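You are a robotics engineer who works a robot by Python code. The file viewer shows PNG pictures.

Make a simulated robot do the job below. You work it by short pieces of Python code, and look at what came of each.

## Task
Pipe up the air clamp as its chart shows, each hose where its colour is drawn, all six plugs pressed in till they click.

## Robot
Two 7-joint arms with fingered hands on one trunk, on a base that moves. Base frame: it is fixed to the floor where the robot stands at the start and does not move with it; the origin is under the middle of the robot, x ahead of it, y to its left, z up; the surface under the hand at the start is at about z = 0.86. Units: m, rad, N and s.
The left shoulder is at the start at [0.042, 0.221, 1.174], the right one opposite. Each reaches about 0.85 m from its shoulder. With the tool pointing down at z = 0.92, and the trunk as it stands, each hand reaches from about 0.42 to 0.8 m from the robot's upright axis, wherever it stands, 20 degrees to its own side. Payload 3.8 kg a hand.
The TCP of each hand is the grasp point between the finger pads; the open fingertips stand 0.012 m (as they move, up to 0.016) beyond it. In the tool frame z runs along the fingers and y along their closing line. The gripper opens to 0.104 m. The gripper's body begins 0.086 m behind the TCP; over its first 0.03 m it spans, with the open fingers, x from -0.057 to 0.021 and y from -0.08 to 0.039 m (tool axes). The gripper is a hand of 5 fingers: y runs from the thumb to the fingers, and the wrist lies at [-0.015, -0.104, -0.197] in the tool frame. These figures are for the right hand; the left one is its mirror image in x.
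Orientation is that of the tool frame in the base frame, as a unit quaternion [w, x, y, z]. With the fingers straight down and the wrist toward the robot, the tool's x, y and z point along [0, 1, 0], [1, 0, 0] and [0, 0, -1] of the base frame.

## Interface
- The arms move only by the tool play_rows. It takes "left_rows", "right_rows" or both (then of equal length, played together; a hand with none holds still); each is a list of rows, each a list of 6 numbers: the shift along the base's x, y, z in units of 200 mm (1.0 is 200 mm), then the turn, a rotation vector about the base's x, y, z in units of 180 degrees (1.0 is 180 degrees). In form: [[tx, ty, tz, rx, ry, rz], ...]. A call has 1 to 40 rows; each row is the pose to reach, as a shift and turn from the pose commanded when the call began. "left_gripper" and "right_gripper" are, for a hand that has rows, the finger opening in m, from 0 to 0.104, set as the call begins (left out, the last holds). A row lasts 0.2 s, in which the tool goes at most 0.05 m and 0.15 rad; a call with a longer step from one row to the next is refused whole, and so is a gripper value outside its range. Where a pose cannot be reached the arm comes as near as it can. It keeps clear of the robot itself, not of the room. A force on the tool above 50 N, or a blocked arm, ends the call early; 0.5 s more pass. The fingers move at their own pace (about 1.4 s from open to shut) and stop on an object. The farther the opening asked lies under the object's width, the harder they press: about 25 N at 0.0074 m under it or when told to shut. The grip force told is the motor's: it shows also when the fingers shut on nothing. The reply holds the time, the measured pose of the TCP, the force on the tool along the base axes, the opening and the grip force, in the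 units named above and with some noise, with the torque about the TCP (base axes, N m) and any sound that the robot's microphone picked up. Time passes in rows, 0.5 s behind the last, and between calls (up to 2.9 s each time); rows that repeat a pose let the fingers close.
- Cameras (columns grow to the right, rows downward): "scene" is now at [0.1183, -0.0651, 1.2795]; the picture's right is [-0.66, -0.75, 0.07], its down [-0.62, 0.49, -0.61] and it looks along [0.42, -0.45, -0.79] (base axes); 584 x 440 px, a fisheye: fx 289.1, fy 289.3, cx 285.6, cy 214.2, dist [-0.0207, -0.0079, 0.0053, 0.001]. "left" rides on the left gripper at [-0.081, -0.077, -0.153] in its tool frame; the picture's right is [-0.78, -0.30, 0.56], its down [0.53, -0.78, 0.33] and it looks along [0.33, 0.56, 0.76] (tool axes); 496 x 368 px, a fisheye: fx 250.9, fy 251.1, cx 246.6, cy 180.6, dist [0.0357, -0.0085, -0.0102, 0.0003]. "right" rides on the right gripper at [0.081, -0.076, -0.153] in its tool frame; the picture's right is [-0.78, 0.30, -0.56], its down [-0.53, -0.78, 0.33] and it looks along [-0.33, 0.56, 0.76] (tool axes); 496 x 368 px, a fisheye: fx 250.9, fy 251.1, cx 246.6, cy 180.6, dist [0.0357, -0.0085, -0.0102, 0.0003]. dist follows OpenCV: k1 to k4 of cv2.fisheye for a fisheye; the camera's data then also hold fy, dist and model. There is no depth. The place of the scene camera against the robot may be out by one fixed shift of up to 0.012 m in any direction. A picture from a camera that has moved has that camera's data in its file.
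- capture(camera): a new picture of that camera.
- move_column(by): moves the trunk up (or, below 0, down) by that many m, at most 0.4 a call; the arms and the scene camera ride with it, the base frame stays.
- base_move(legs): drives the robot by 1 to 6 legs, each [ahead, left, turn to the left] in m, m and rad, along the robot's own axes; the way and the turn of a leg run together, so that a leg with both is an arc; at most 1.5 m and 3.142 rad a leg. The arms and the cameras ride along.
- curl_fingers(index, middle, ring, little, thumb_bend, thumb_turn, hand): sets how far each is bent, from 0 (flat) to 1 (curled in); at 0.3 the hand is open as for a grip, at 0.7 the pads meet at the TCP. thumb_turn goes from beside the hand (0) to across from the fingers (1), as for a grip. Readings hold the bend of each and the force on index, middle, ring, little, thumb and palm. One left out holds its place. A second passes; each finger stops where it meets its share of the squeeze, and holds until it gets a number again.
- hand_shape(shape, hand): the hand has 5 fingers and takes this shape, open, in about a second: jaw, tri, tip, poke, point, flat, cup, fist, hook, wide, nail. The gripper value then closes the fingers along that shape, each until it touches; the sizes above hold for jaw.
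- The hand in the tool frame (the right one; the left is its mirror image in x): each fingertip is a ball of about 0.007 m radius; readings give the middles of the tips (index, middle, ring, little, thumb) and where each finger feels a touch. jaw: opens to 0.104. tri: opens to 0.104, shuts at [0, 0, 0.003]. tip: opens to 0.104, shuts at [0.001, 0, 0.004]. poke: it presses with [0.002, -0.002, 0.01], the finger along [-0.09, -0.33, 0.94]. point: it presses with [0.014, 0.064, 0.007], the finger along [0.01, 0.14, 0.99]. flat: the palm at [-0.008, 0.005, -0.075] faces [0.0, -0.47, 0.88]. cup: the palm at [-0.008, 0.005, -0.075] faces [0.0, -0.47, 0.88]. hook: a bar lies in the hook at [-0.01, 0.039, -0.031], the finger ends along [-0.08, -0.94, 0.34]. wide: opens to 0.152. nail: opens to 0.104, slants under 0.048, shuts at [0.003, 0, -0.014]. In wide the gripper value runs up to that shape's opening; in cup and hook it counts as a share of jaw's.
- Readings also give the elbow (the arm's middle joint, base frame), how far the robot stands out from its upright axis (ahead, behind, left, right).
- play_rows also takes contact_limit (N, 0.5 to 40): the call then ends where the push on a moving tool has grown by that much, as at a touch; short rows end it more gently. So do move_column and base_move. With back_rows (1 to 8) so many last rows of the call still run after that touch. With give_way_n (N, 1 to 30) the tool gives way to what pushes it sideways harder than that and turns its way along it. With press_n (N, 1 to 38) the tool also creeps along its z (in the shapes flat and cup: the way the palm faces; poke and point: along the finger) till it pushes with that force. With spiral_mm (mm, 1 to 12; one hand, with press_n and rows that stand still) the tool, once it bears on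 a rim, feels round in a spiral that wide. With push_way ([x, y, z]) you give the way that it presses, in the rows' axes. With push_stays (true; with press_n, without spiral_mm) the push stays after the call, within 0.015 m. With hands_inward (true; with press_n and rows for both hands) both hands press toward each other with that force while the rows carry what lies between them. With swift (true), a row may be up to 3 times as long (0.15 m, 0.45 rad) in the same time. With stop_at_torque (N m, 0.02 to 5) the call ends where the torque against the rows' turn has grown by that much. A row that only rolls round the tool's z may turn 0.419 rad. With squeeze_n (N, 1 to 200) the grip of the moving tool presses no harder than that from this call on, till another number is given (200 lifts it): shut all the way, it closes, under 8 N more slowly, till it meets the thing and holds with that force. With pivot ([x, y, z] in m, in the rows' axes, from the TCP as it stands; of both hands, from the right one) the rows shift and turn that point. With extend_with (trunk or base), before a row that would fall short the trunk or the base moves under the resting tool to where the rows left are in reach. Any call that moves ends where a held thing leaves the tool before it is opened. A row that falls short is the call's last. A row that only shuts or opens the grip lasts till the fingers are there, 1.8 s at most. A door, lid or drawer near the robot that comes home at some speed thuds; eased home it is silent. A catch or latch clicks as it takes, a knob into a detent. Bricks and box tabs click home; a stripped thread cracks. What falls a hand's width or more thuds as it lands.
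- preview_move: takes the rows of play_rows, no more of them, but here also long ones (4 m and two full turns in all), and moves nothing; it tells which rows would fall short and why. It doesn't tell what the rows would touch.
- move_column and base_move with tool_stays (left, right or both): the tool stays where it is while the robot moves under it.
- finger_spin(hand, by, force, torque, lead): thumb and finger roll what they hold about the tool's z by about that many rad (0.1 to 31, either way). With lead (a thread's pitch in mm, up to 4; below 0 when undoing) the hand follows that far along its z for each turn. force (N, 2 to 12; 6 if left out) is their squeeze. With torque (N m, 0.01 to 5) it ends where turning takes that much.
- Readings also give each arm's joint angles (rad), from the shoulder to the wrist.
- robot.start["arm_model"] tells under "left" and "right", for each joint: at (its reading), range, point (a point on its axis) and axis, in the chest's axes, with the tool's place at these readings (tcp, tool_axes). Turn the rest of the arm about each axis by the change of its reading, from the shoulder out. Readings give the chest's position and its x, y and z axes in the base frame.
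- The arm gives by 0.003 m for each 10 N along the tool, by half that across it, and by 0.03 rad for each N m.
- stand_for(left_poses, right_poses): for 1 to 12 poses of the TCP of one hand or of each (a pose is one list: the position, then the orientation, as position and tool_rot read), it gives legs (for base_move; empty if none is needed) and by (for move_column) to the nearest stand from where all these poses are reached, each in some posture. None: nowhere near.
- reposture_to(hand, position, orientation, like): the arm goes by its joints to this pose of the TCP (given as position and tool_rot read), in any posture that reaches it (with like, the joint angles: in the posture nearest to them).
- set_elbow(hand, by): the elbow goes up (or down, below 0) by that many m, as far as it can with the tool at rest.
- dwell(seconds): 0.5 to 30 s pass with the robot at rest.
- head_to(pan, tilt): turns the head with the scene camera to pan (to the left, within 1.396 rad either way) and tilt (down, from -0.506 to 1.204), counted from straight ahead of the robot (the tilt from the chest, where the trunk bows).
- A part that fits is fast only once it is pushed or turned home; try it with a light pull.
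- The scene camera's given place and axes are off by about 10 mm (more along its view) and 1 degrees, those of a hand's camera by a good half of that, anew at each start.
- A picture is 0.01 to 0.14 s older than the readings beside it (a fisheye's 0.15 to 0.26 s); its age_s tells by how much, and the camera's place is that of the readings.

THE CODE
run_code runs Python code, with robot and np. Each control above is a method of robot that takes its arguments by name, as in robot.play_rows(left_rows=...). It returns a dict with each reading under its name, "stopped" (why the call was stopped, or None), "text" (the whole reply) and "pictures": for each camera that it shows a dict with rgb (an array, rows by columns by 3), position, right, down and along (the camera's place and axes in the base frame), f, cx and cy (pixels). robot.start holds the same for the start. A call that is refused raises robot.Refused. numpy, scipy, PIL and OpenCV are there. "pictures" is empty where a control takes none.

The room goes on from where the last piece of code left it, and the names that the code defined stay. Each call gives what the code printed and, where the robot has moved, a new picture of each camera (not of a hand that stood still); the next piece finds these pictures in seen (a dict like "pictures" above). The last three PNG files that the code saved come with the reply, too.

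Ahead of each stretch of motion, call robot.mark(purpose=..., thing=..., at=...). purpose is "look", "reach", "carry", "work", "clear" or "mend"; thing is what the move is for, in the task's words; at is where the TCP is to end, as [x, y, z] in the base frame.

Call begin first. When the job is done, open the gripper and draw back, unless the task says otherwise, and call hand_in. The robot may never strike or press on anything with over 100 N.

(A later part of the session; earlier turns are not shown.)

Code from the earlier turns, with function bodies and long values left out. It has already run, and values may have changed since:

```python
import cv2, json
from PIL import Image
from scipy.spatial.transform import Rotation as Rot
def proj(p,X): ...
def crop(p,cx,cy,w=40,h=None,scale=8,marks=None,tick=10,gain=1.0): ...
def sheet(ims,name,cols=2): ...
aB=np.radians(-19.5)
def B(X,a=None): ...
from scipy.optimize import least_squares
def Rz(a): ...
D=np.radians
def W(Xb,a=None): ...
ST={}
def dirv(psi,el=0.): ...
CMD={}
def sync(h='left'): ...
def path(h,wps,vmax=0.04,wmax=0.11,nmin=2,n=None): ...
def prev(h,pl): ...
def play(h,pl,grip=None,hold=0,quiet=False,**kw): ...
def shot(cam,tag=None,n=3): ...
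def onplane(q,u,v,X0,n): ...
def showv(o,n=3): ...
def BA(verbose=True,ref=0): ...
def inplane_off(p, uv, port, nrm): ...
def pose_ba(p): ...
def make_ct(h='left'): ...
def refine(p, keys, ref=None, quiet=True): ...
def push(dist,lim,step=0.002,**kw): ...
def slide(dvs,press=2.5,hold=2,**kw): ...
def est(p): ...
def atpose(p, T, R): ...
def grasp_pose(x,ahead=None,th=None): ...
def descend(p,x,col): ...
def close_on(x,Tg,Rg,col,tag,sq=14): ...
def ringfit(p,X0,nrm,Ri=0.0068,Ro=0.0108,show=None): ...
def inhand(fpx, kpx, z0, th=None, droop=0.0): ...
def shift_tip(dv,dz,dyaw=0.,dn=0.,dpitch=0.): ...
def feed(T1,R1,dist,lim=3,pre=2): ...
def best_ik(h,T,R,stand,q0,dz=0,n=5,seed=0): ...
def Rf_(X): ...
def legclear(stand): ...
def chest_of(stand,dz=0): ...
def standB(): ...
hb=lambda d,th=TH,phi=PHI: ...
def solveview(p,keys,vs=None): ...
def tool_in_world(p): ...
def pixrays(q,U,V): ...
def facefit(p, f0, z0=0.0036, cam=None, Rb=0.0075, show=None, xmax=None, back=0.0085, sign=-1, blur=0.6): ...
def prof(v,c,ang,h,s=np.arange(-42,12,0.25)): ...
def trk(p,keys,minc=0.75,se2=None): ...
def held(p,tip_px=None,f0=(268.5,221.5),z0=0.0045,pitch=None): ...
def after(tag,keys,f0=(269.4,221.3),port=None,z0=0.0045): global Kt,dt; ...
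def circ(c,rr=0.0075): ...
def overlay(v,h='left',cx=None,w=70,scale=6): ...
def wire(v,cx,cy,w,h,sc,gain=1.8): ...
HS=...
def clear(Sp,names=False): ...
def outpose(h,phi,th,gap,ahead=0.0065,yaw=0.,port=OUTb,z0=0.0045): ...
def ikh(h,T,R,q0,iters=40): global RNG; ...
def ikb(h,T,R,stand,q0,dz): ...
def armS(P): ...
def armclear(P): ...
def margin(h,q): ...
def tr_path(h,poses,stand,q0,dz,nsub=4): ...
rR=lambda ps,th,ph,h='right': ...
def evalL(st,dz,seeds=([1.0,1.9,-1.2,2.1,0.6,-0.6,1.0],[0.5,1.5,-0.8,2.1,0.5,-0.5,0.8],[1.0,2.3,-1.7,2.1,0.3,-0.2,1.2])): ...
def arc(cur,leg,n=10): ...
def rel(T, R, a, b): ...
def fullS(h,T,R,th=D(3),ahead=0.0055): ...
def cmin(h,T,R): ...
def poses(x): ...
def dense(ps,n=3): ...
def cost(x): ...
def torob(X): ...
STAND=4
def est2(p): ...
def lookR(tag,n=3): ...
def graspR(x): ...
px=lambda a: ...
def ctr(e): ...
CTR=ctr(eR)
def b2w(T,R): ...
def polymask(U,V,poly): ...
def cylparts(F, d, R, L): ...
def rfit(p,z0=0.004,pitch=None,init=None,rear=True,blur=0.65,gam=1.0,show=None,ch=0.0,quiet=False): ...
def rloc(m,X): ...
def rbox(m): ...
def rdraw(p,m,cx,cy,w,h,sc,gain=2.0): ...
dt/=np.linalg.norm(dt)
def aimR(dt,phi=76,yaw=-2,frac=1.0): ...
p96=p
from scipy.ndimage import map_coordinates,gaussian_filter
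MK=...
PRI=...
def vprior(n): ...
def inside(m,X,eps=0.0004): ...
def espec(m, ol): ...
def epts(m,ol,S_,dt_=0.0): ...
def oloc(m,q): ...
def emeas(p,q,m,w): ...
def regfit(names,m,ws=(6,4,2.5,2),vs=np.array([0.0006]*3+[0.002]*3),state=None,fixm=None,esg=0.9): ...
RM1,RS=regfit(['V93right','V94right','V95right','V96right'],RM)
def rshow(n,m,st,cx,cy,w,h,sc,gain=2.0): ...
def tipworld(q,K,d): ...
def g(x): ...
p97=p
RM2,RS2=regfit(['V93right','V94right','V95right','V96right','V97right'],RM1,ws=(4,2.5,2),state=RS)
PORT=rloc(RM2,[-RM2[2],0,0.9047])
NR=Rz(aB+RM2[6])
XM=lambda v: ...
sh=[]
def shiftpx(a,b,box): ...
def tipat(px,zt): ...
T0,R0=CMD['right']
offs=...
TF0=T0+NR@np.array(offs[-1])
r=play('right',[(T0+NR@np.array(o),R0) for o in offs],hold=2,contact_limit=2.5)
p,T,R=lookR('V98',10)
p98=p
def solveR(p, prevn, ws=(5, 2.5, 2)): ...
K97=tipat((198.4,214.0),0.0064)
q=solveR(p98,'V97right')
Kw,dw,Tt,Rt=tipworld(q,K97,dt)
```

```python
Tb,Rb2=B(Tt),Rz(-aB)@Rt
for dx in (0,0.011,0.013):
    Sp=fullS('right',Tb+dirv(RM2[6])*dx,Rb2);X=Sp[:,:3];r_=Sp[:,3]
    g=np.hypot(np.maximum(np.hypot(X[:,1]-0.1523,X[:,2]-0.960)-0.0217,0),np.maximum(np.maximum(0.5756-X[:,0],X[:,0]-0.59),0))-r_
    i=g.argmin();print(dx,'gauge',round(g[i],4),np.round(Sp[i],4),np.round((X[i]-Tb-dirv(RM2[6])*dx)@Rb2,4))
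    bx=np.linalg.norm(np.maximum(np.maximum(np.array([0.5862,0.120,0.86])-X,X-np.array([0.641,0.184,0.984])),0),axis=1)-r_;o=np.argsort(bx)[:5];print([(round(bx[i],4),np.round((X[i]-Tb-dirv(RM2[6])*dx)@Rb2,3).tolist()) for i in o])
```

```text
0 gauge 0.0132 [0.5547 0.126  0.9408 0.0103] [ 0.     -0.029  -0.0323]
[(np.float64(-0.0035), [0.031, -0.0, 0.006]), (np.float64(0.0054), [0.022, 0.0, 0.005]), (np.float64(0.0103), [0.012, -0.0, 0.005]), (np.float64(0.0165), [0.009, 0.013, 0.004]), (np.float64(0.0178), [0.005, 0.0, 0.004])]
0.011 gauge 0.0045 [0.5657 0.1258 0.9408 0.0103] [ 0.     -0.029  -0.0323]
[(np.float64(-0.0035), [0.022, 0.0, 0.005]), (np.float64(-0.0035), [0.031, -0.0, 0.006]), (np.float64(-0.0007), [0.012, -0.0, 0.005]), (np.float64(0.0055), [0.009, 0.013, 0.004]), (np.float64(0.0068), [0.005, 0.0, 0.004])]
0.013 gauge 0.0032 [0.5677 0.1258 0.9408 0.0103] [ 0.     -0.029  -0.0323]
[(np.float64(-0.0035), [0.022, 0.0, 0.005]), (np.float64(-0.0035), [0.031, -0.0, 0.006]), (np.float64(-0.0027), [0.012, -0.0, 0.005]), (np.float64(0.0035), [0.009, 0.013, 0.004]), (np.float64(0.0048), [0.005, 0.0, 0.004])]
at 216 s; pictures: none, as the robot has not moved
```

```python
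def pushR(dist,lim,step=0.002,side=(0,0),**kw):
    T,R=CMD['right'];n=int(np.ceil(abs(dist)/step));dv=NR@np.array([dist,side[0],side[1]]);pl=[(T+dv*(i+1)/n,R) for i in range(n)]
    r=play('right',pl,contact_limit=lim,**kw)
    d=(np.array(r['right_position'])-T)@NR[:,0];print('   went %.1f mm of %.1f'%(d*1000,dist*1000),[l for l in r['text'].split('\n') if 'sound' in l or 'click' in l or 'heard' in l])
    return r
r=pushR(0.018,20,squeeze_n=20,grip=0.0,hold=1)
print(ST['right_fingertips'],ST.get('right_touch'))
p,T,R=lookR('V99',8);p99=p
PRI['V99right']=[tuple(B(ST['right_position']))]
q=solveR(p99,'V98right',ws=(7,4,2.5,2));Kw,dw,Tt,Rt=tipworld(q,K97,dt);print('tip-port mm (no slip)',np.round((Kw-PORT)@NR*1000,1),'dir',np.round(np.degrees(dw@NR),1)[1:],'tool',np.round(B(Tt),4))
print('plug shift',shiftpx(p97,p99,(238,258,214,240)))
sheet([crop(p98,235,220,40,28,10,gain=1.8),crop(p,235,220,40,28,10,gain=1.8)],'a.png',1)
```

```text
t=218.6 stopped=None
right pos [ 0.579 -0.046  0.905] bench [0.5611 0.1499 0.905 ] F [-19.4, 1.5, -1.6] Fb [-18.8  -5.1  -1.6] T [0.07, 0.13, 0.03] open 0.0061 grip 20.2 ff [10.7, 15.7, 0.0, 0.0, 18.7, 0.0]
   q [1.337, 0.709, -1.183, 1.168, -1.759, 0.929, -0.042] elbow_b [ 0.46  -0.329  1.066]
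{'right_touch': [[0.0081, 0.0056, 0.0045], [-0.0089, 0.008, 0.0051], None, None, [-0.0029, -0.0058, 0.0045]], "right joints allow a turn about the tool's z of": [1.571, -1.222], 'stops so far': 1}
   n=10 err_b [-0.0117  0.0022  0.0001] rot [-0.005  0.008  0.015]
   went 6.2 mm of 18.0 []
[[0.0095, 0.0106, 0.004], [-0.0113, 0.0122, 0.005], [-0.0246, -0.0035, -0.0661], [-0.0366, -0.0062, -0.0701], [-0.0036, -0.0111, 0.002]] [[0.0081, 0.0056, 0.0045], [-0.0089, 0.008, 0.0051], None, None, [-0.0029, -0.0058, 0.0045]]
V99right 112 med 0.24 bolt px [214.9 133.1]
tip-port mm (no slip) [10.6  0.9 -1.5] dir [0.2 0.3] tool [0.5611 0.1502 0.9034]
plug shift [ 1.3  -0.35]
at 219 s; pictures: scene, right, a.png
```

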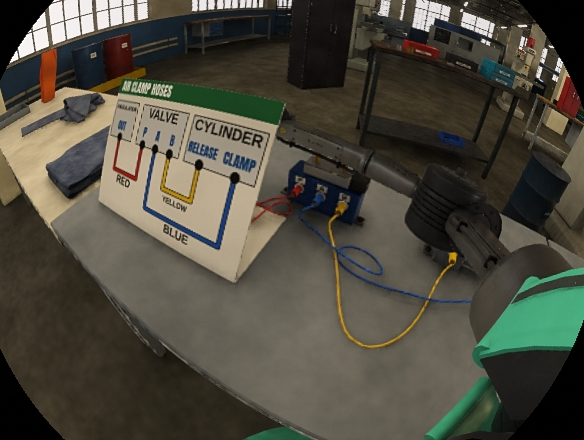

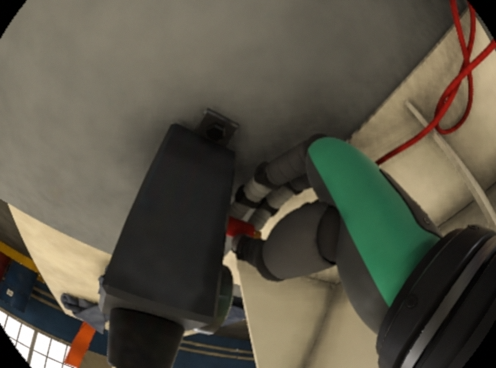

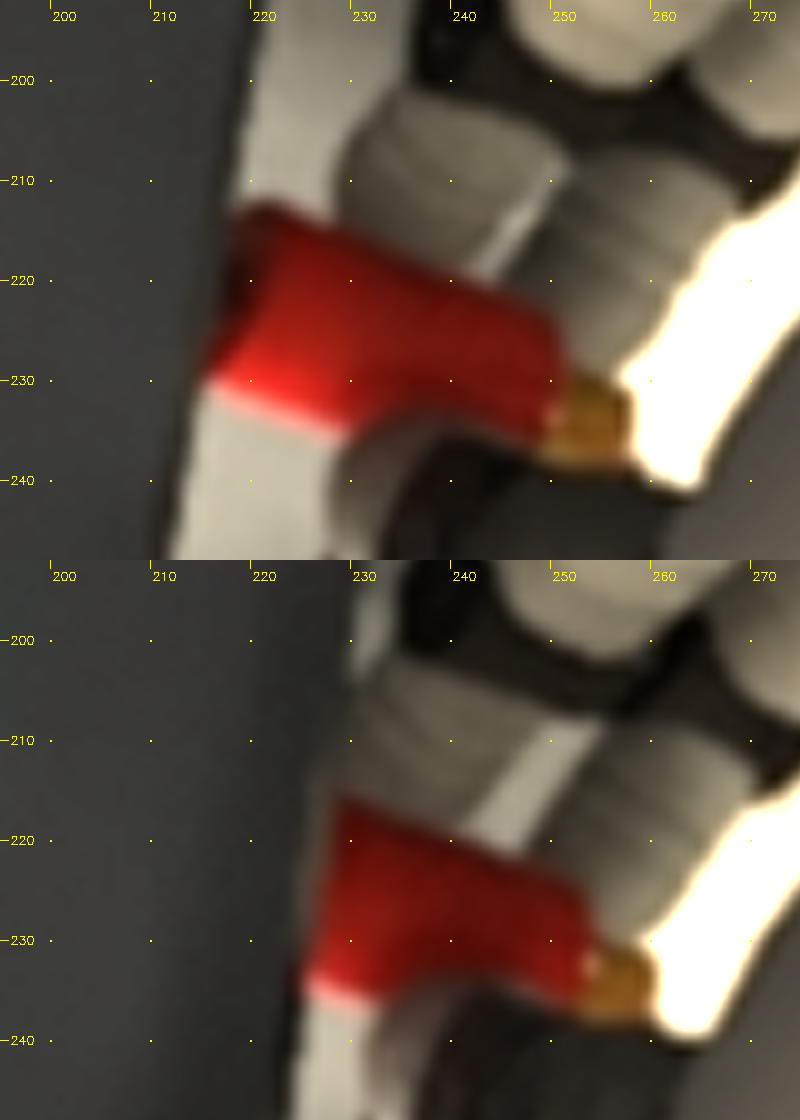

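```python
T0,R0=CMD['right']
offs=[(0,-0.0012,0),(0,-0.0024,0),(0.0005,-0.003,0),(0.001,-0.0032,0)]
r=play('right',[(T0+NR@np.array(o),R0) for o in offs],hold=2,contact_limit=8)
print([l for l in r['text'].split('\n') if 'sound' in l or 'click' in l or 'heard' in l],'mean F (n,lat,z)',np.round(np.array(r.get('right_mean force',r['right_contact_force']))@NR,1))
def lookP(tag,prevn):
    p,T,R=lookR(tag,8);PRI[p['name']]=[tuple(B(ST['right_position']))]
    q=solveR(p,prevn,ws=(7,4,2.5,2));Kw,dw,Tt,Rt=tipworld(q,K97,dt);print('tip-port mm (no slip)',np.round((Kw-PORT)@NR*1000,1),'dir',np.round(np.degrees(dw@NR),1)[1:],'tool',np.round(B(Tt),4))
    print(ST['right_fingertips'],ST.get('right_touch'))
    an=np.linspace(0,2*np.pi,24,endpoint=False);ring=PORT+NR@np.array([-0.025,0,0])+(np.c_[0*an,np.cos(an),np.sin(an)]*0.0075)@NR.T
    return p,crop(p,240,222,40,28,10,gain=1.8,marks=list(proj(q,ring)))
p100,im=lookP('V100','V99right')
sheet([crop(p99,240,222,40,28,10,gain=1.8),im],'a.png',1)
```

```text
t=220.0 stopped=None
right pos [ 0.5797 -0.0505  0.9036] bench [0.5633 0.1459 0.9036] F [-15.4, 4.9, -1.3] Fb [-16.2  -0.5  -1.3] T [0.04, 0.15, 0.1] open 0.0060 grip 20.3 ff [9.0, 15.6, 0.1, 0.1, 17.5, 0.0]
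   q [1.333, 0.717, -1.18, 1.178, -1.758, 0.927, -0.044] elbow_b [ 0.459 -0.333  1.064]
{'left_mean force': [0.14, -0.06, 0.6], 'right_mean force': [-15.46, 5.5, -1.88], 'right_touch': [[0.0079, 0.0061, 0.0054], [-0.0086, 0.0073, 0.0043], None, None, [-0.003, -0.0059, 0.0044]], "right joints allow a turn about the tool's z of": [4.538, -1.222], 'stops so far': 1}
   n=6 err_b [-0.0105  0.0014 -0.0013] rot [-0.004  0.009  0.015]
[] mean F (n,lat,z) [-16.4  -0.3  -1.9]
V100right 104 med 0.22 bolt px [216.5 136.3]
tip-port mm (no slip) [12.8 -1.1 -1.2] dir [0.2 0.3] tool [0.5632 0.1482 0.9037]
[[0.0095, 0.0106, 0.004], [-0.0113, 0.0122, 0.005], [-0.0246, -0.0035, -0.0661], [-0.0366, -0.0062, -0.0701], [-0.0036, -0.0111, 0.002]] [[0.0079, 0.0061, 0.0054], [-0.0086, 0.0073, 0.0043], None, None, [-0.003, -0.0059, 0.0044]]
at 220 s; pictures: scene, a.png
```

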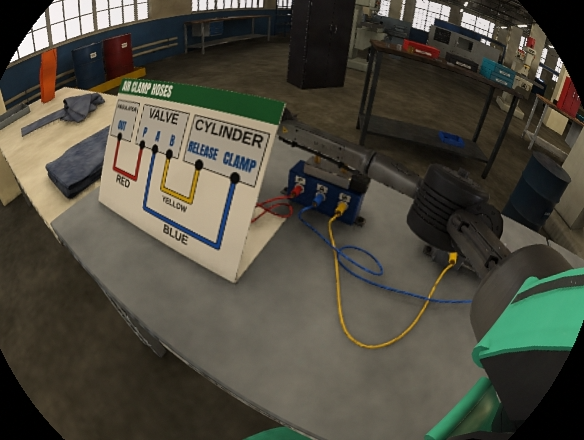

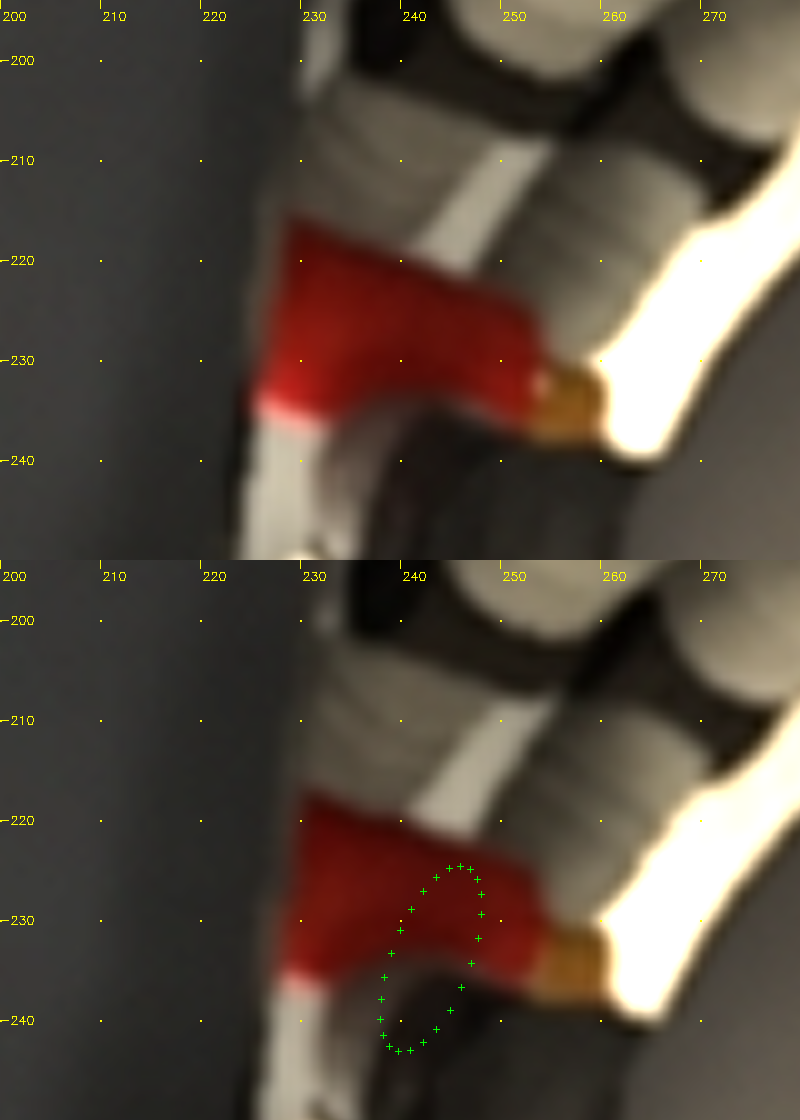

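```python
T0,R0=CMD['right']
seq=[((0.0002,0,0.0007),1.0),((0.0006,0,0.0014),2.0),((0.0016,0,0.0019),3.0),((0.003,0,0.0019),3.0),((0.0045,-0.0002,0.0019),3.0),((0.006,-0.0004,0.0019),3.0)]
pl=[(T0+NR@np.array(o),Rot.from_rotvec(NR[:,1]*D(a)).as_matrix()@R0) for o,a in seq]
r=play('right',pl,hold=2,contact_limit=8)
def wr(r):
    print([l for l in r['text'].split('\n') if 'sound' in l or 'click' in l or 'heard' in l],'mean F (n,lat,z)',np.round(np.array(r.get('right_mean force',r['right_contact_force']))@NR,1),'T',np.round(np.array(r['right_torque'])@NR,2))
wr(r)
p101,im=lookP('V101','V100right')
sheet([im],'a.png',1)
```

```text
t=221.8 stopped=None
right pos [ 0.5858 -0.0539  0.9064] bench [0.5702 0.1447 0.9064] F [-14.2, 4.3, -1.4] Fb [-14.8  -0.7  -1.4] T [0.0, 0.13, 0.1] open 0.0059 grip 20.2 ff [9.3, 15.8, 0.0, 0.0, 17.6, 0.0]
   q [1.337, 0.702, -1.154, 1.117, -1.689, 0.956, -0.106] elbow_b [ 0.458 -0.329  1.064]
{'left_mean force': [0.18, -0.02, -0.01], 'right_mean force': [-14.91, 3.85, -1.83], 'right_touch': [[0.0086, 0.0061, 0.0054], [-0.0095, 0.0081, 0.0048], None, None, [-0.0032, -0.0052, 0.004]], "right joints allow a turn about the tool's z of": [1.222, -1.222], 'heard': 'snap', 'stops so far': 1}
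   n=8 err_b [-0.0096  0.0007 -0.0004] rot [-0.004  0.004  0.019]
['heard: snap'] mean F (n,lat,z) [-15.3  -1.7  -1.8] T [-0.05  0.12  0.1 ]
V101right 93 med 0.30 bolt px [222.2 139.9]
tip-port mm (no slip) [19.  -1.1 -1.7] dir [ 0.5 -2.5] tool [0.5695 0.1478 0.9051]
[[0.0095, 0.0106, 0.004], [-0.0113, 0.0122, 0.005], [-0.0246, -0.0035, -0.0661], [-0.0366, -0.0062, -0.0701], [-0.0025, -0.0114, 0.0025]] [[0.0086, 0.0061, 0.0054], [-0.0095, 0.0081, 0.0048], None, None, [-0.0032, -0.0052, 0.004]]
at 222 s; pictures: scene, right, a.png
```

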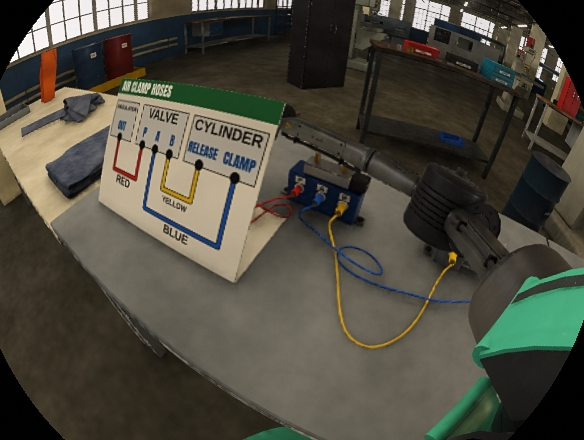

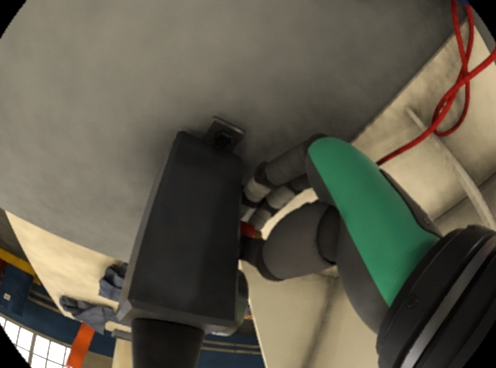

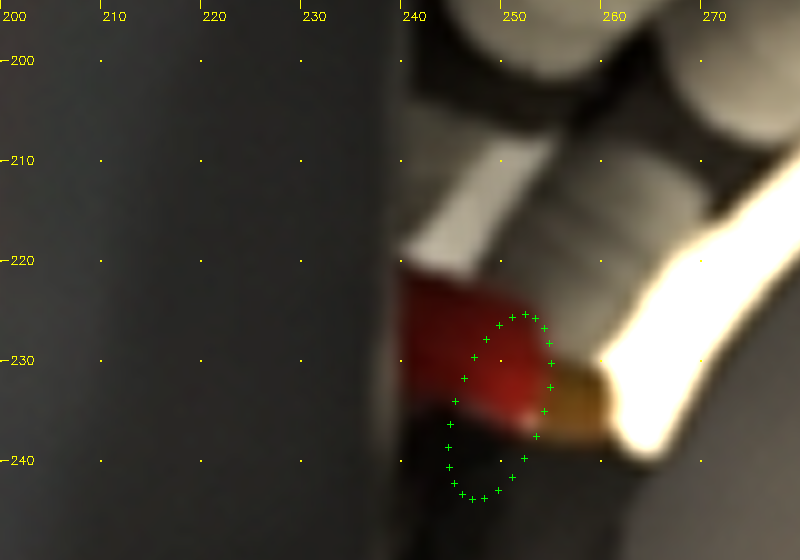

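```python
T0,R0=CMD['right'];TP=T0.copy()
robot.mark(purpose='work',thing='light pull on red hose plug in regulator OUT',at=(np.array(ST['right_position'])-NR[:,0]*0.003).tolist())
dv=NR@np.array([-0.016,0.003,-0.0002])
r=play('right',[(T0+dv*s,R0) for s in (0.15,0.35,0.55,0.72,0.86,0.95,1.0)],hold=2)
wr(r)
p102,im=lookP('V102','V101right')
sheet([im],'a.png',1)
```

```text
t=223.7 stopped=None
right pos [ 0.5835 -0.051   0.907 ] bench [0.5671 0.1467 0.907 ] F [2.7, -2.7, 0.2] Fb [ 3.4 -1.6  0.2] T [-0.01, 0.0, 0.0] open 0.0052 grip 20.0 ff [9.7, 10.0, 0.1, 0.1, 18.8, 0.0]
   q [1.337, 0.71, -1.162, 1.154, -1.724, 0.946, -0.051] elbow_b [ 0.458 -0.33   1.062]
{'left_mean force': [0.17, 0.0, 0.23], 'right_mean force': [2.94, -2.09, -0.32], 'right_touch': [[0.0091, 0.0059, 0.0047], [-0.0094, 0.0074, 0.0053], None, None, [-0.0008, -0.0056, 0.0029]], "right joints allow a turn about the tool's z of": [4.363, -1.222], 'stops so far': 1}
   n=9 err_b [ 0.0032 -0.0006  0.0004] rot [-0.002 -0.003  0.002]
[] mean F (n,lat,z) [ 3.5 -0.9 -0.3] T [-0.01 -0.    0.  ]
V102right 92 med 0.28 bolt px [219.8 141.4]
tip-port mm (no slip) [19.  -4.3 -0.1] dir [-1.  -1.7] tool [0.5694 0.1456 0.9061]
[[0.01, 0.01, 0.0034], [-0.0098, 0.0114, 0.0042], [-0.0246, -0.0035, -0.0661], [-0.0366, -0.0062, -0.0701], [-0.0021, -0.0107, 0.0031]] [[0.0091, 0.0059, 0.0047], [-0.0094, 0.0074, 0.0053], None, None, [-0.0008, -0.0056, 0.0029]]
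at 224 s; pictures: scene, a.png
```

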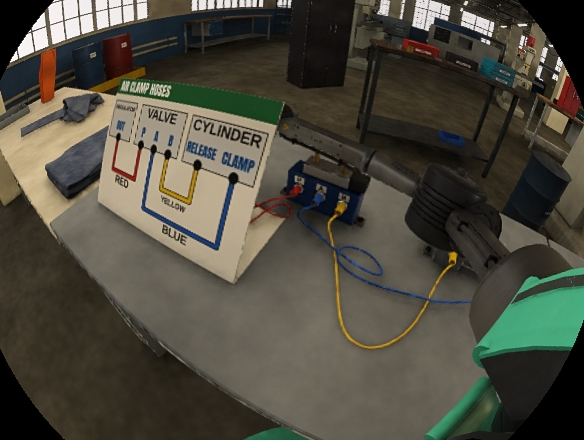

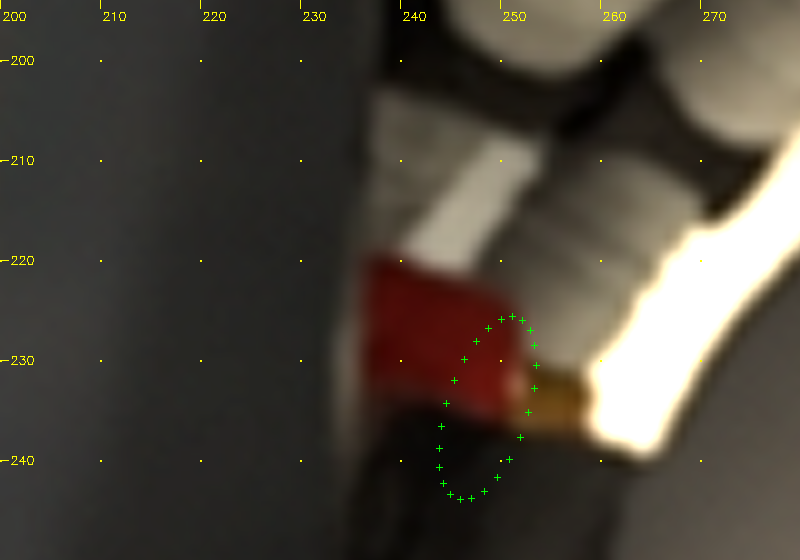

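```python
T0,R0=CMD['right']
dv=NR@np.array([-0.0032,0.0003,0])
r=play('right',[(T0+dv*s,R0) for s in (0.5,1.0)],hold=2)
wr(r)
p103,T,R=lookR('V103',8)
sheet([crop(pp,245,222,40,28,8,gain=2.2) for pp in (p101,p102,p103)],'a.png',2)
```

```text
t=224.6 stopped=None
right pos [ 0.5828 -0.0505  0.9065] bench [0.5662 0.1469 0.9065] F [7.8, -3.1, -0.7] Fb [ 8.4 -0.3 -0.7] T [0.04, 0.03, 0.01] open 0.0046 grip 20.6 ff [9.7, 9.8, 0.1, 0.1, 18.6, 0.0]
   q [1.337, 0.714, -1.164, 1.166, -1.733, 0.946, -0.035] elbow_b [ 0.459 -0.331  1.065]
{'left_mean force': [-0.26, 0.41, -0.58], 'right_mean force': [7.07, -3.17, -1.11], 'right_touch': [[0.0087, 0.0065, 0.005], [-0.0099, 0.0065, 0.0051], None, None, [-0.0007, -0.0063, 0.0034]], "right joints allow a turn about the tool's z of": [4.363, -1.222], 'stops so far': 1}
   n=4 err_b [ 0.0056 -0.0008 -0.0001] rot [-0.002 -0.005  0.001]
[] mean F (n,lat,z) [ 7.7 -0.5 -1.1] T [0.03 0.04 0.01]
at 225 s; pictures: scene, a.png
```

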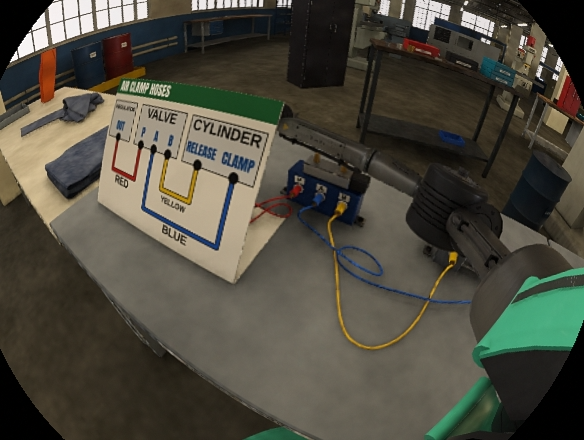

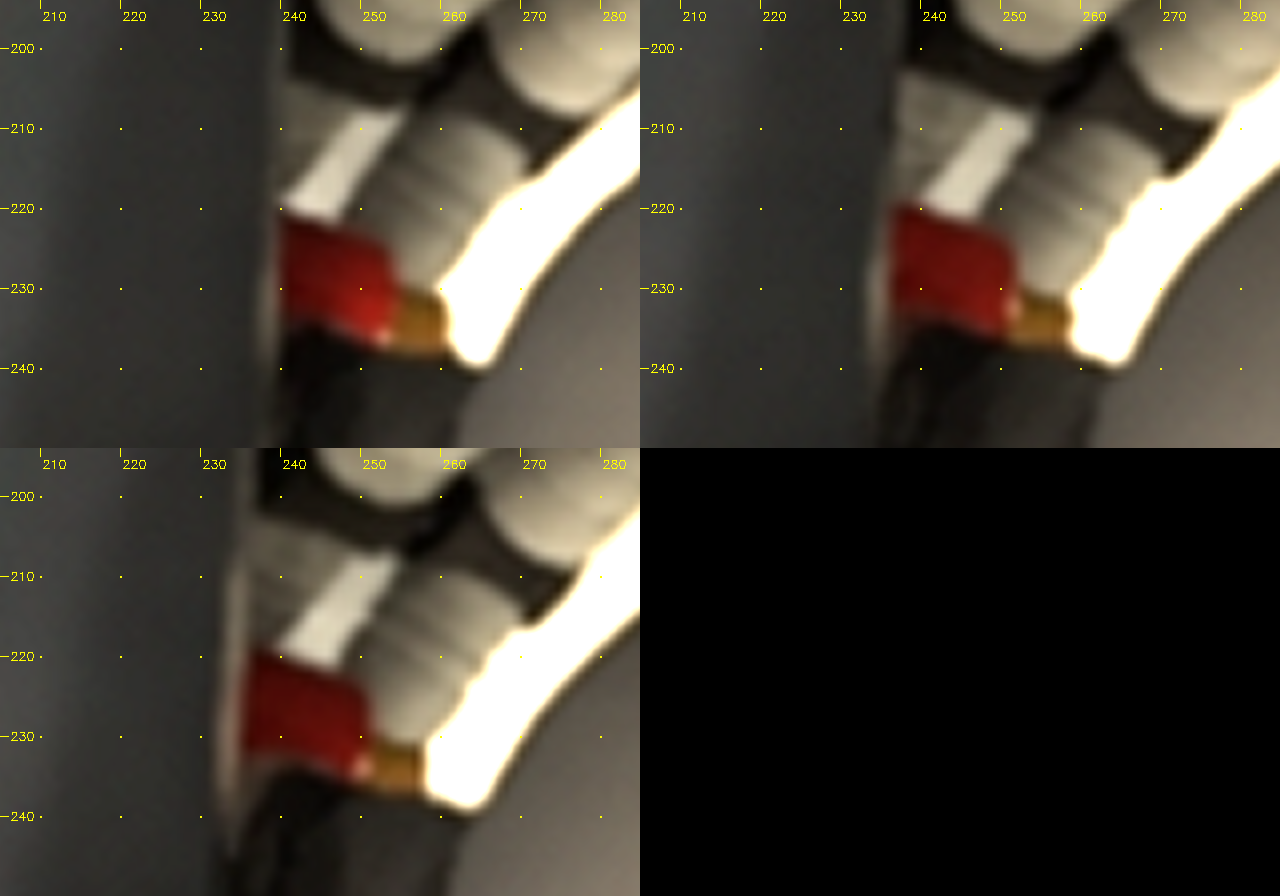

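```python
def openS(T,R):
    H=HS.copy();w=np.clip((H[:,2]+0.075)/0.075,0,1);dy=0.009*w*np.where(H[:,1]>-0.004,1,-1)*(H[:,0]>-0.02);H2=H.copy();H2[:,1]+=dy;H=np.vstack([H,H2]);return np.c_[H[:,:3]@R.T+T,H[:,3]]
def clr2(T,R):
    Sp=openS(T,R);c={k:v[0] for k,v in clear(Sp,True).items()};X=Sp[:,:3]
    c['gauge']=round(float((np.hypot(np.maximum(np.hypot(X[:,1]-0.1523,X[:,2]-0.960)-0.0217,0),np.maximum(np.maximum(0.5756-X[:,0],X[:,0]-0.59),0))-Sp[:,3]).min()),3)
    c['plugOUT']=round(float((np.hypot(np.maximum(np.hypot(X[:,1]-0.1526,X[:,2]-0.9047)-0.0075,0),np.maximum(np.maximum(0.555-X[:,0],X[:,0]-0.59),0))-Sp[:,3]).min()),3);return c
T0,R0=CMD['right'];Tb0,Rb0=B(T0),Rz(-aB)@R0;print(np.round(Tb0,4),np.round(Rb0,2))
WB=[(Tb0-0.016*Rb0[:,2]+[-0.002,0,0],Rb0),(np.array([0.553,0.105,0.935]),Rz(D(3))@Rb0),(np.array([0.550,0.055,0.990]),rR(8,3,66)),(np.array([0.546,-0.01,1.028]),rR(10,3,60)),(np.array([0.542,-0.09,1.045]),rR(5,3,61)),(np.array([0.530,-0.17,1.058]),rR(-2,3,65)),(np.array([0.48,-0.27,1.09]),rR(-15,3,55))]
plw=path('right',[(W(T),Rz(aB)@R) for T,R in WB],vmax=0.022,wmax=0.07);print(len(plw))
tp=tr_path('right',[(Tb0,Rb0)]+[(B(T),Rz(-aB)@R) for T,R in plw],standB(STAND) if callable(standB) else standB,ST['right_joint angles'],-0.11,nsub=1) if False else None
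for T,R in [(T0,R0)]+plw:
    c=clr2(B(T),Rz(-aB)@R);print(np.round(B(T),3),{k:v for k,v in c.items() if v<0.025})
pr=prev('right',plw)
```

```text
[0.5607 0.1477 0.9066] [[ 0.98 -0.18  0.11]
 [-0.15 -0.25  0.96]
 [-0.14 -0.95 -0.27]]
25
[0.561 0.148 0.907] {'reg': 0.011, 'table': 0.013, 'gauge': 0.003, 'plugOUT': -0.001}
[0.559 0.139 0.908] {'gus0.01': 0.021, 'reg': 0.013, 'table': 0.015, 'gauge': 0.006, 'plugOUT': 0.003}
[0.555 0.124 0.916] {'gus0.01': 0.011, 'reg': 0.016, 'table': 0.023, 'gauge': 0.011, 'plugOUT': 0.015}
[0.553 0.108 0.932] {'gus0.01': 0.003, 'reg': 0.021, 'gauge': 0.016}
[0.552 0.095 0.945] {'chart': 0.023, 'gus0.01': 0.003}
[0.551 0.084 0.958] {'chart': 0.019, 'gus0.01': 0.011}
[0.551 0.074 0.971] {'chart': 0.02, 'gus0.01': 0.016}
[0.55  0.063 0.983] {'chart': 0.023, 'gus0.01': 0.022}
[0.55  0.049 0.995] {'chart': 0.024, 'gus0.01': 0.024}
[0.549 0.031 1.007] {'chart': 0.021}
[0.547 0.012 1.019] {'chart': 0.022}
[ 0.546 -0.008  1.027] {}
[ 0.545 -0.028  1.033] {}
[ 0.544 -0.049  1.038] {}
[ 0.544 -0.07   1.041] {}
[ 0.542 -0.091  1.045] {}
[ 0.54  -0.112  1.049] {}
[ 0.537 -0.133  1.052] {}
[ 0.534 -0.154  1.055] {}
[ 0.529 -0.174  1.059] {}
[ 0.522 -0.193  1.063] {}
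[ 0.515 -0.211  1.069] {}
[ 0.506 -0.23   1.075] {}
[ 0.495 -0.248  1.081] {}
[ 0.485 -0.263  1.087] {}
[ 0.48 -0.27  1.09] {}
preview: every row is in reach
right fingertips at the last pose, as now bent (base frame): [[0.369, -0.424, 1.08], [0.353, -0.412, 1.079], [0.311, -0.441, 1.131], [0.3, -0.435, 1.135], [0.367, -0.407, 1.098]]
at 225 s; pictures: scene
```

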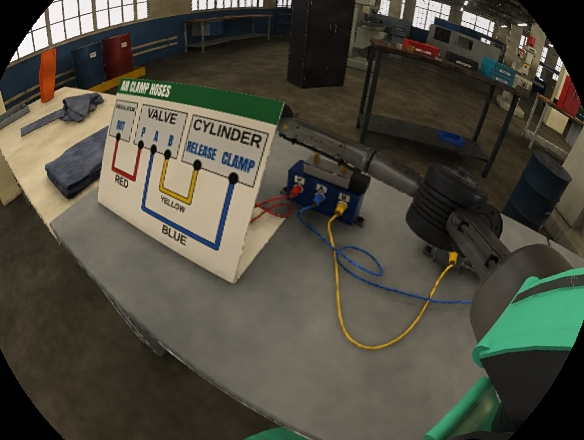

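```python
WB=[(np.array([0.5605,0.131,0.9115]),Rz(D(3))@Rb0),(np.array([0.562,0.104,0.932]),Rz(D(9))@Rb0),(np.array([0.562,0.055,0.988]),rR(12,3,67)),(np.array([0.555,-0.01,1.028]),rR(11,3,61)),(np.array([0.548,-0.09,1.047]),rR(5,3,61)),(np.array([0.532,-0.17,1.062]),rR(-2,3,63)),(np.array([0.46,-0.29,1.10]),rR(-20,3,52))]
plw=path('right',[(W(T),Rz(aB)@R) for T,R in WB],vmax=0.022,wmax=0.07);print(len(plw))
tp=tr_path('right',[(Tb0,Rb0)]+[(B(T),Rz(-aB)@R) for T,R in plw],standB(),ST['right_joint angles'],-0.11,nsub=1)
for (T,R),(q_,e_,P_) in zip([(T0,R0)]+plw,tp):
    c=clr2(B(T),Rz(-aB)@R);print(np.round(B(T),3),{k:v for k,v in c.items() if v<0.028},'arm %.3f'%armclear(P_),np.round(q_,2))
pr=prev('right',plw)
```

```text
26
[0.561 0.148 0.907] {'reg': 0.011, 'table': 0.013, 'gauge': 0.003, 'plugOUT': -0.001} arm 0.051 [ 1.33  0.7  -1.17  1.16 -1.74  0.94 -0.02]
[0.56  0.139 0.909] {'gus0.01': 0.024, 'reg': 0.011, 'table': 0.015, 'gauge': 0.004, 'plugOUT': 0.002} arm 0.054 [ 1.32  0.73 -1.16  1.19 -1.71  0.95 -0.06]
[0.561 0.123 0.916] {'gus0.01': 0.016, 'reg': 0.011, 'table': 0.023, 'gauge': 0.007, 'plugOUT': 0.015} arm 0.061 [ 1.31  0.79 -1.14  1.24 -1.65  0.98 -0.14]
[0.562 0.106 0.93 ] {'gus0.01': 0.015, 'reg': 0.014, 'gauge': 0.012} arm 0.066 [ 1.31  0.84 -1.11  1.28 -1.59  1.03 -0.23]
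[0.562 0.092 0.944] {'gus0.01': 0.02, 'reg': 0.021, 'gauge': 0.024} arm 0.063 [ 1.33  0.88 -1.11  1.32 -1.59  1.08 -0.26]
[0.562 0.081 0.959] {'gus0.01': 0.027} arm 0.061 [ 1.37  0.91 -1.11  1.36 -1.59  1.14 -0.28]
[0.562 0.069 0.974] {} arm 0.062 [ 1.4   0.94 -1.12  1.39 -1.6   1.2  -0.31]
[0.562 0.056 0.988] {} arm 0.066 [ 1.43  0.97 -1.12  1.43 -1.61  1.26 -0.34]
[0.561 0.04  1.   ] {} arm 0.074 [ 1.45  1.01 -1.11  1.48 -1.6   1.31 -0.32]
[0.559 0.022 1.012] {} arm 0.084 [ 1.47  1.05 -1.1   1.53 -1.59  1.37 -0.29]
[0.556 0.002 1.023] {} arm 0.096 [ 1.49  1.09 -1.1   1.58 -1.58  1.42 -0.27]
[ 0.554 -0.017  1.03 ] {} arm 0.108 [ 1.49  1.15 -1.09  1.64 -1.56  1.45 -0.25]
[ 0.553 -0.037  1.036] {} arm 0.121 [ 1.49  1.22 -1.07  1.71 -1.55  1.45 -0.21]
[ 0.551 -0.058  1.041] {} arm 0.135 [ 1.48  1.29 -1.06  1.78 -1.52  1.45 -0.18]
[ 0.549 -0.079  1.045] {} arm 0.151 [ 1.47  1.36 -1.05  1.85 -1.5   1.44 -0.15]
[ 0.547 -0.1    1.049] {} arm 0.168 [ 1.47  1.44 -1.04  1.92 -1.47  1.43 -0.13]
[ 0.544 -0.121  1.053] {} arm 0.177 [ 1.46  1.53 -1.04  1.98 -1.44  1.41 -0.1 ]
[ 0.54  -0.141  1.056] {} arm 0.188 [ 1.46  1.61 -1.03  2.05 -1.41  1.38 -0.09]
[ 0.535 -0.162  1.06 ] {} arm 0.200 [ 1.47  1.7  -1.03  2.11 -1.38  1.36 -0.07]
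[ 0.528 -0.18   1.065] {} arm 0.211 [ 1.48  1.77 -1.02  2.17 -1.36  1.37 -0.03]
[ 0.52  -0.199  1.069] {} arm 0.220 [ 1.5   1.81 -1.    2.21 -1.34  1.41  0.02]
[ 0.511 -0.217  1.074] {} arm 0.222 [ 1.51  1.86 -0.98  2.26 -1.31  1.46  0.07]
[ 0.501 -0.235  1.08 ] {} arm 0.222 [ 1.53  1.9  -0.95  2.3  -1.28  1.51  0.13]
[ 0.49  -0.252  1.086] {} arm 0.222 [ 1.55  1.94 -0.92  2.34 -1.25  1.56  0.18]
[ 0.478 -0.269  1.092] {} arm 0.222 [ 1.57  1.98 -0.88  2.38 -1.21  1.62  0.24]
[ 0.466 -0.284  1.097] {} arm 0.222 [ 1.59  2.01 -0.85  2.42 -1.17  1.67  0.29]
[ 0.46 -0.29  1.1 ] {} arm 0.222 [ 1.59  2.02 -0.83  2.43 -1.15  1.69  0.32]
preview: every row is in reach
right fingertips at the last pose, as now bent (base frame): [[0.343, -0.437, 1.09], [0.328, -0.424, 1.089], [0.285, -0.447, 1.144], [0.275, -0.44, 1.148], [0.343, -0.42, 1.108]]
at 225 s; pictures: scene
```

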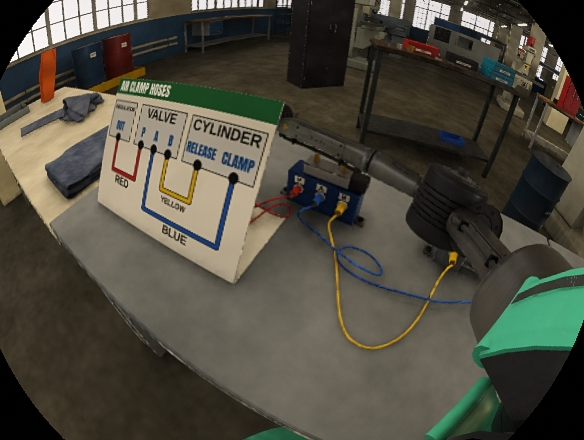

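```python
robot.mark(purpose='clear',thing='red hose plug in regulator OUT',at=plw[-1][0].tolist())
r=play('right',[CMD['right']],grip=0.023,hold=1)
print([l for l in r['text'].split('\n') if 'heard' in l])
assert ST['right_opening']>0.019 and max(ST['right_finger forces'])<2
r=play('right',plw[:7],contact_limit=4,hold=1)
print([l for l in r['text'].split('\n') if 'heard' in l])
p104,T,R=lookR('V104',8)
Image.fromarray(cv2.resize(np.asarray(p104['rgb']).astype(np.uint8),None,fx=2.5,fy=2.5,interpolation=cv2.INTER_CUBIC)).save('a.png')
```

```text
t=227.2 stopped=None
right pos [ 0.5825 -0.0519  0.9064] bench [0.5664 0.1455 0.9064] F [-3.0, -0.8, -5.5] Fb [-2.6 -1.8 -5.5] T [0.08, -0.12, -0.03] open 0.0238 grip 0.2 ff [0.0, 0.0, 0.0, 0.0, 6.4, 0.0]
   q [1.333, 0.716, -1.164, 1.164, -1.73, 0.941, -0.038] elbow_b [ 0.457 -0.334  1.068]
{'left_mean force': [0.14, 0.15, 0.12], 'right_mean force': [-1.3, -0.55, -2.53], 'right_touch': [None, None, None, None, [0.0025, -0.0351, -0.0162]], "right joints allow a turn about the tool's z of": [4.363, -1.222], 'stops so far': 1}
   n=2 err_b [ 0.0057 -0.0022 -0.0002] rot [-0.002 -0.005  0.001]
[]
Traceback (most recent call last):
  File "code211", line 5, in <module>
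    assert ST['right_opening']>0.019 and max(ST['right_finger forces'])<2
           ^^^^^^^^^^^^^^^^^^^^^^^^^^^^^^^^^^^^^^^^^^^^^^^^^^^^^^^^^^^^^^
AssertionError
at 227 s; pictures: scene, right
```

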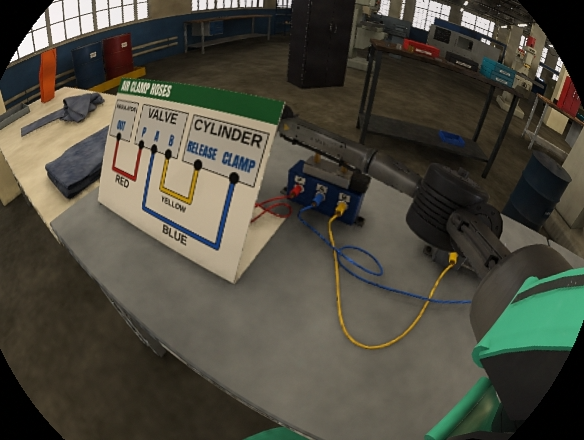

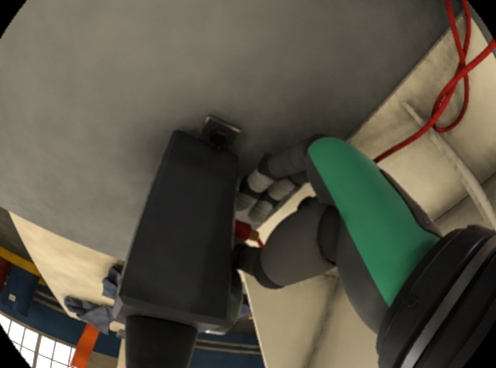

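```python
sync('right');T0,R0=CMD['right'];T0=W([0.5663,0.1462,0.9064]);R0=Rz(aB)@Rb0;CMD['right']=(T0,R0)
first=[(W([0.5635,0.1452,0.9056]),R0),(W([0.5608,0.1415,0.9062]),R0),(W([0.5598,0.1345,0.9090]),Rz(aB+D(2))@Rb0)]
CMD['right']=first[-1];rest=path('right',[(W(T),Rz(aB)@R) for T,R in WB[1:3]],vmax=0.016,wmax=0.06);CMD['right']=(T0,R0)
for T,R in first+rest:
    c=clr2(B(T),Rz(-aB)@R);print(np.round(B(T),3),{k:v for k,v in c.items() if v<0.022})
r=play('right',first+rest,contact_limit=8,hold=1)
print([l for l in r['text'].split('\n') if 'heard' in l])
p104,T,R=lookR('V104',8)
Image.fromarray(cv2.resize(np.asarray(p104['rgb']).astype(np.uint8),None,fx=2.5,fy=2.5,interpolation=cv2.INTER_CUBIC)).save('a.png')
```

```text
[0.564 0.145 0.906] {'reg': 0.008, 'table': 0.012, 'gauge': 0.001, 'plugOUT': -0.002}
[0.561 0.142 0.906] {'reg': 0.011, 'table': 0.013, 'gauge': 0.004, 'plugOUT': 0.001}
[0.56  0.134 0.909] {'gus0.01': 0.02, 'reg': 0.012, 'table': 0.016, 'gauge': 0.007, 'plugOUT': 0.005}
[0.56  0.129 0.912] {'gus0.01': 0.02, 'reg': 0.011, 'table': 0.019, 'gauge': 0.006, 'plugOUT': 0.009}
[0.561 0.119 0.92 ] {'gus0.01': 0.015, 'reg': 0.011, 'gauge': 0.007, 'plugOUT': 0.019}
[0.562 0.107 0.929] {'gus0.01': 0.015, 'reg': 0.014, 'gauge': 0.011}
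[0.562 0.096 0.939] {'gus0.01': 0.018, 'reg': 0.019, 'gauge': 0.02}
[0.563 0.086 0.95 ] {}
[0.563 0.076 0.961] {}
[0.563 0.066 0.972] {}
[0.562 0.058 0.983] {}
[0.562 0.055 0.988] {}
t=232.8 stopped=None
right pos [ 0.5442 -0.1338  0.9882] bench [0.5576 0.0555 0.9882] F [-0.3, -0.9, -0.1] Fb [ 0.  -0.9 -0.1] T [0.0, -0.01, 0.0] open 0.0250 grip 0.1 ff [0.0, 0.1, 0.0, 0.1, 0.0, 0.0]
   q [1.424, 0.976, -1.103, 1.447, -1.611, 1.267, -0.332] elbow_b [ 0.482 -0.401  1.101]
{"right joints allow a turn about the tool's z of": [6.283, -1.396], 'stops so far': 1}
   n=13 err_b [-0.0044  0.0005  0.0002] rot [-0.001  0.004 -0.002]
[]
at 233 s; pictures: scene, right, a.png
```

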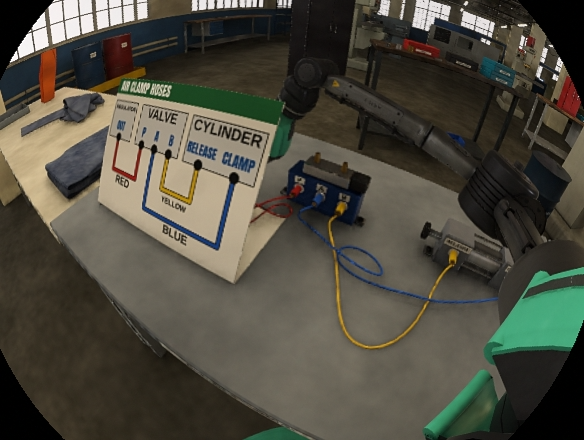

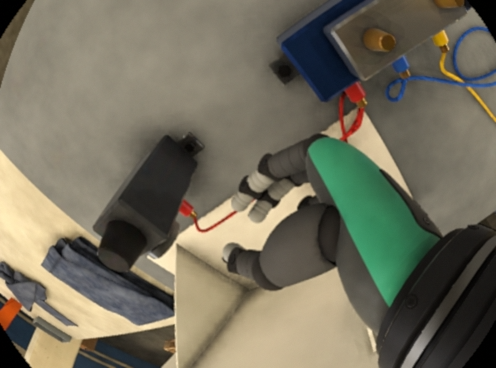

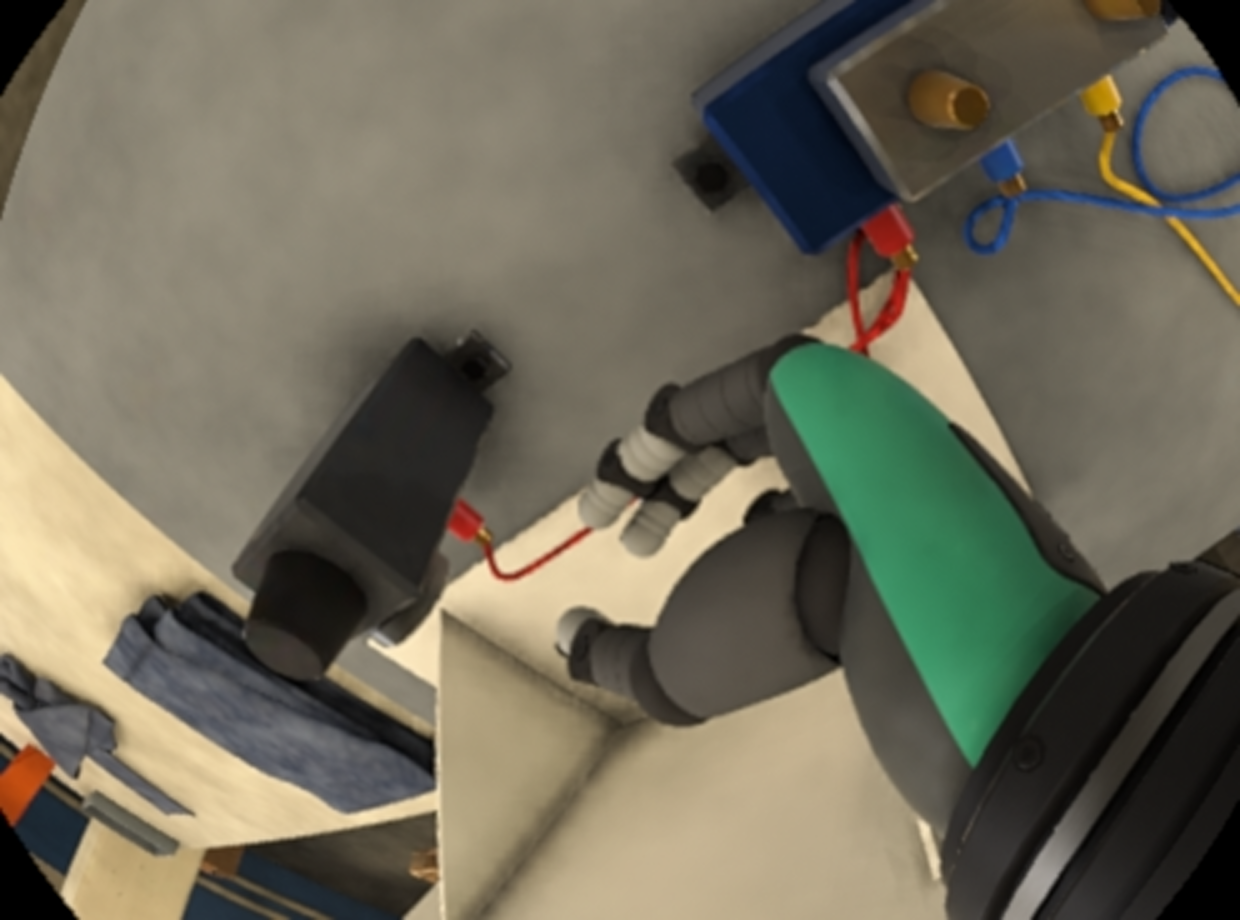

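```python
sync('right')
plw2=path('right',[(W(T),Rz(aB)@R) for T,R in WB[3:]],vmax=0.032,wmax=0.09);print(len(plw2))
print(min(min(clr2(B(T),Rz(-aB)@R).values()) for T,R in plw2))
r=play('right',plw2,grip=0.05,hold=1)
print([l for l in r['text'].split('\n') if 'heard' in l])
p105,T,R=lookR('V105',10);s105=shot('scene','V105',10)
Image.fromarray(cv2.resize(np.asarray(p105['rgb']).astype(np.uint8),None,fx=2.5,fy=2.5,interpolation=cv2.INTER_CUBIC)).save('a.png')
Image.fromarray(cv2.resize(np.asarray(s105['rgb']).astype(np.uint8),None,fx=2.2,fy=2.2,interpolation=cv2.INTER_CUBIC)).save('b.png')
```

```text
14
0.034
t=236.2 stopped=None
right pos [ 0.3348 -0.4265  1.099 ] bench [ 0.458  -0.2903  1.099 ] F [-0.3, -0.3, -1.0] Fb [-0.2 -0.4 -1. ] T [0.01, 0.0, 0.0] open 0.0482 grip 0.0 ff [0.0, 0.0, 0.0, 0.0, 0.0, 0.0]
   q [1.607, 2.037, -0.841, 2.442, -1.148, 1.682, 0.298] elbow_b [ 0.365 -0.668  1.177]
{"right joints allow a turn about the tool's z of": [2.269, -0.175], 'stops so far': 1}
   n=15 err_b [-0.002  -0.0003 -0.001 ] rot [-0.    -0.004  0.006]
[]
at 236 s; pictures: scene, right, a.png, b.png
```

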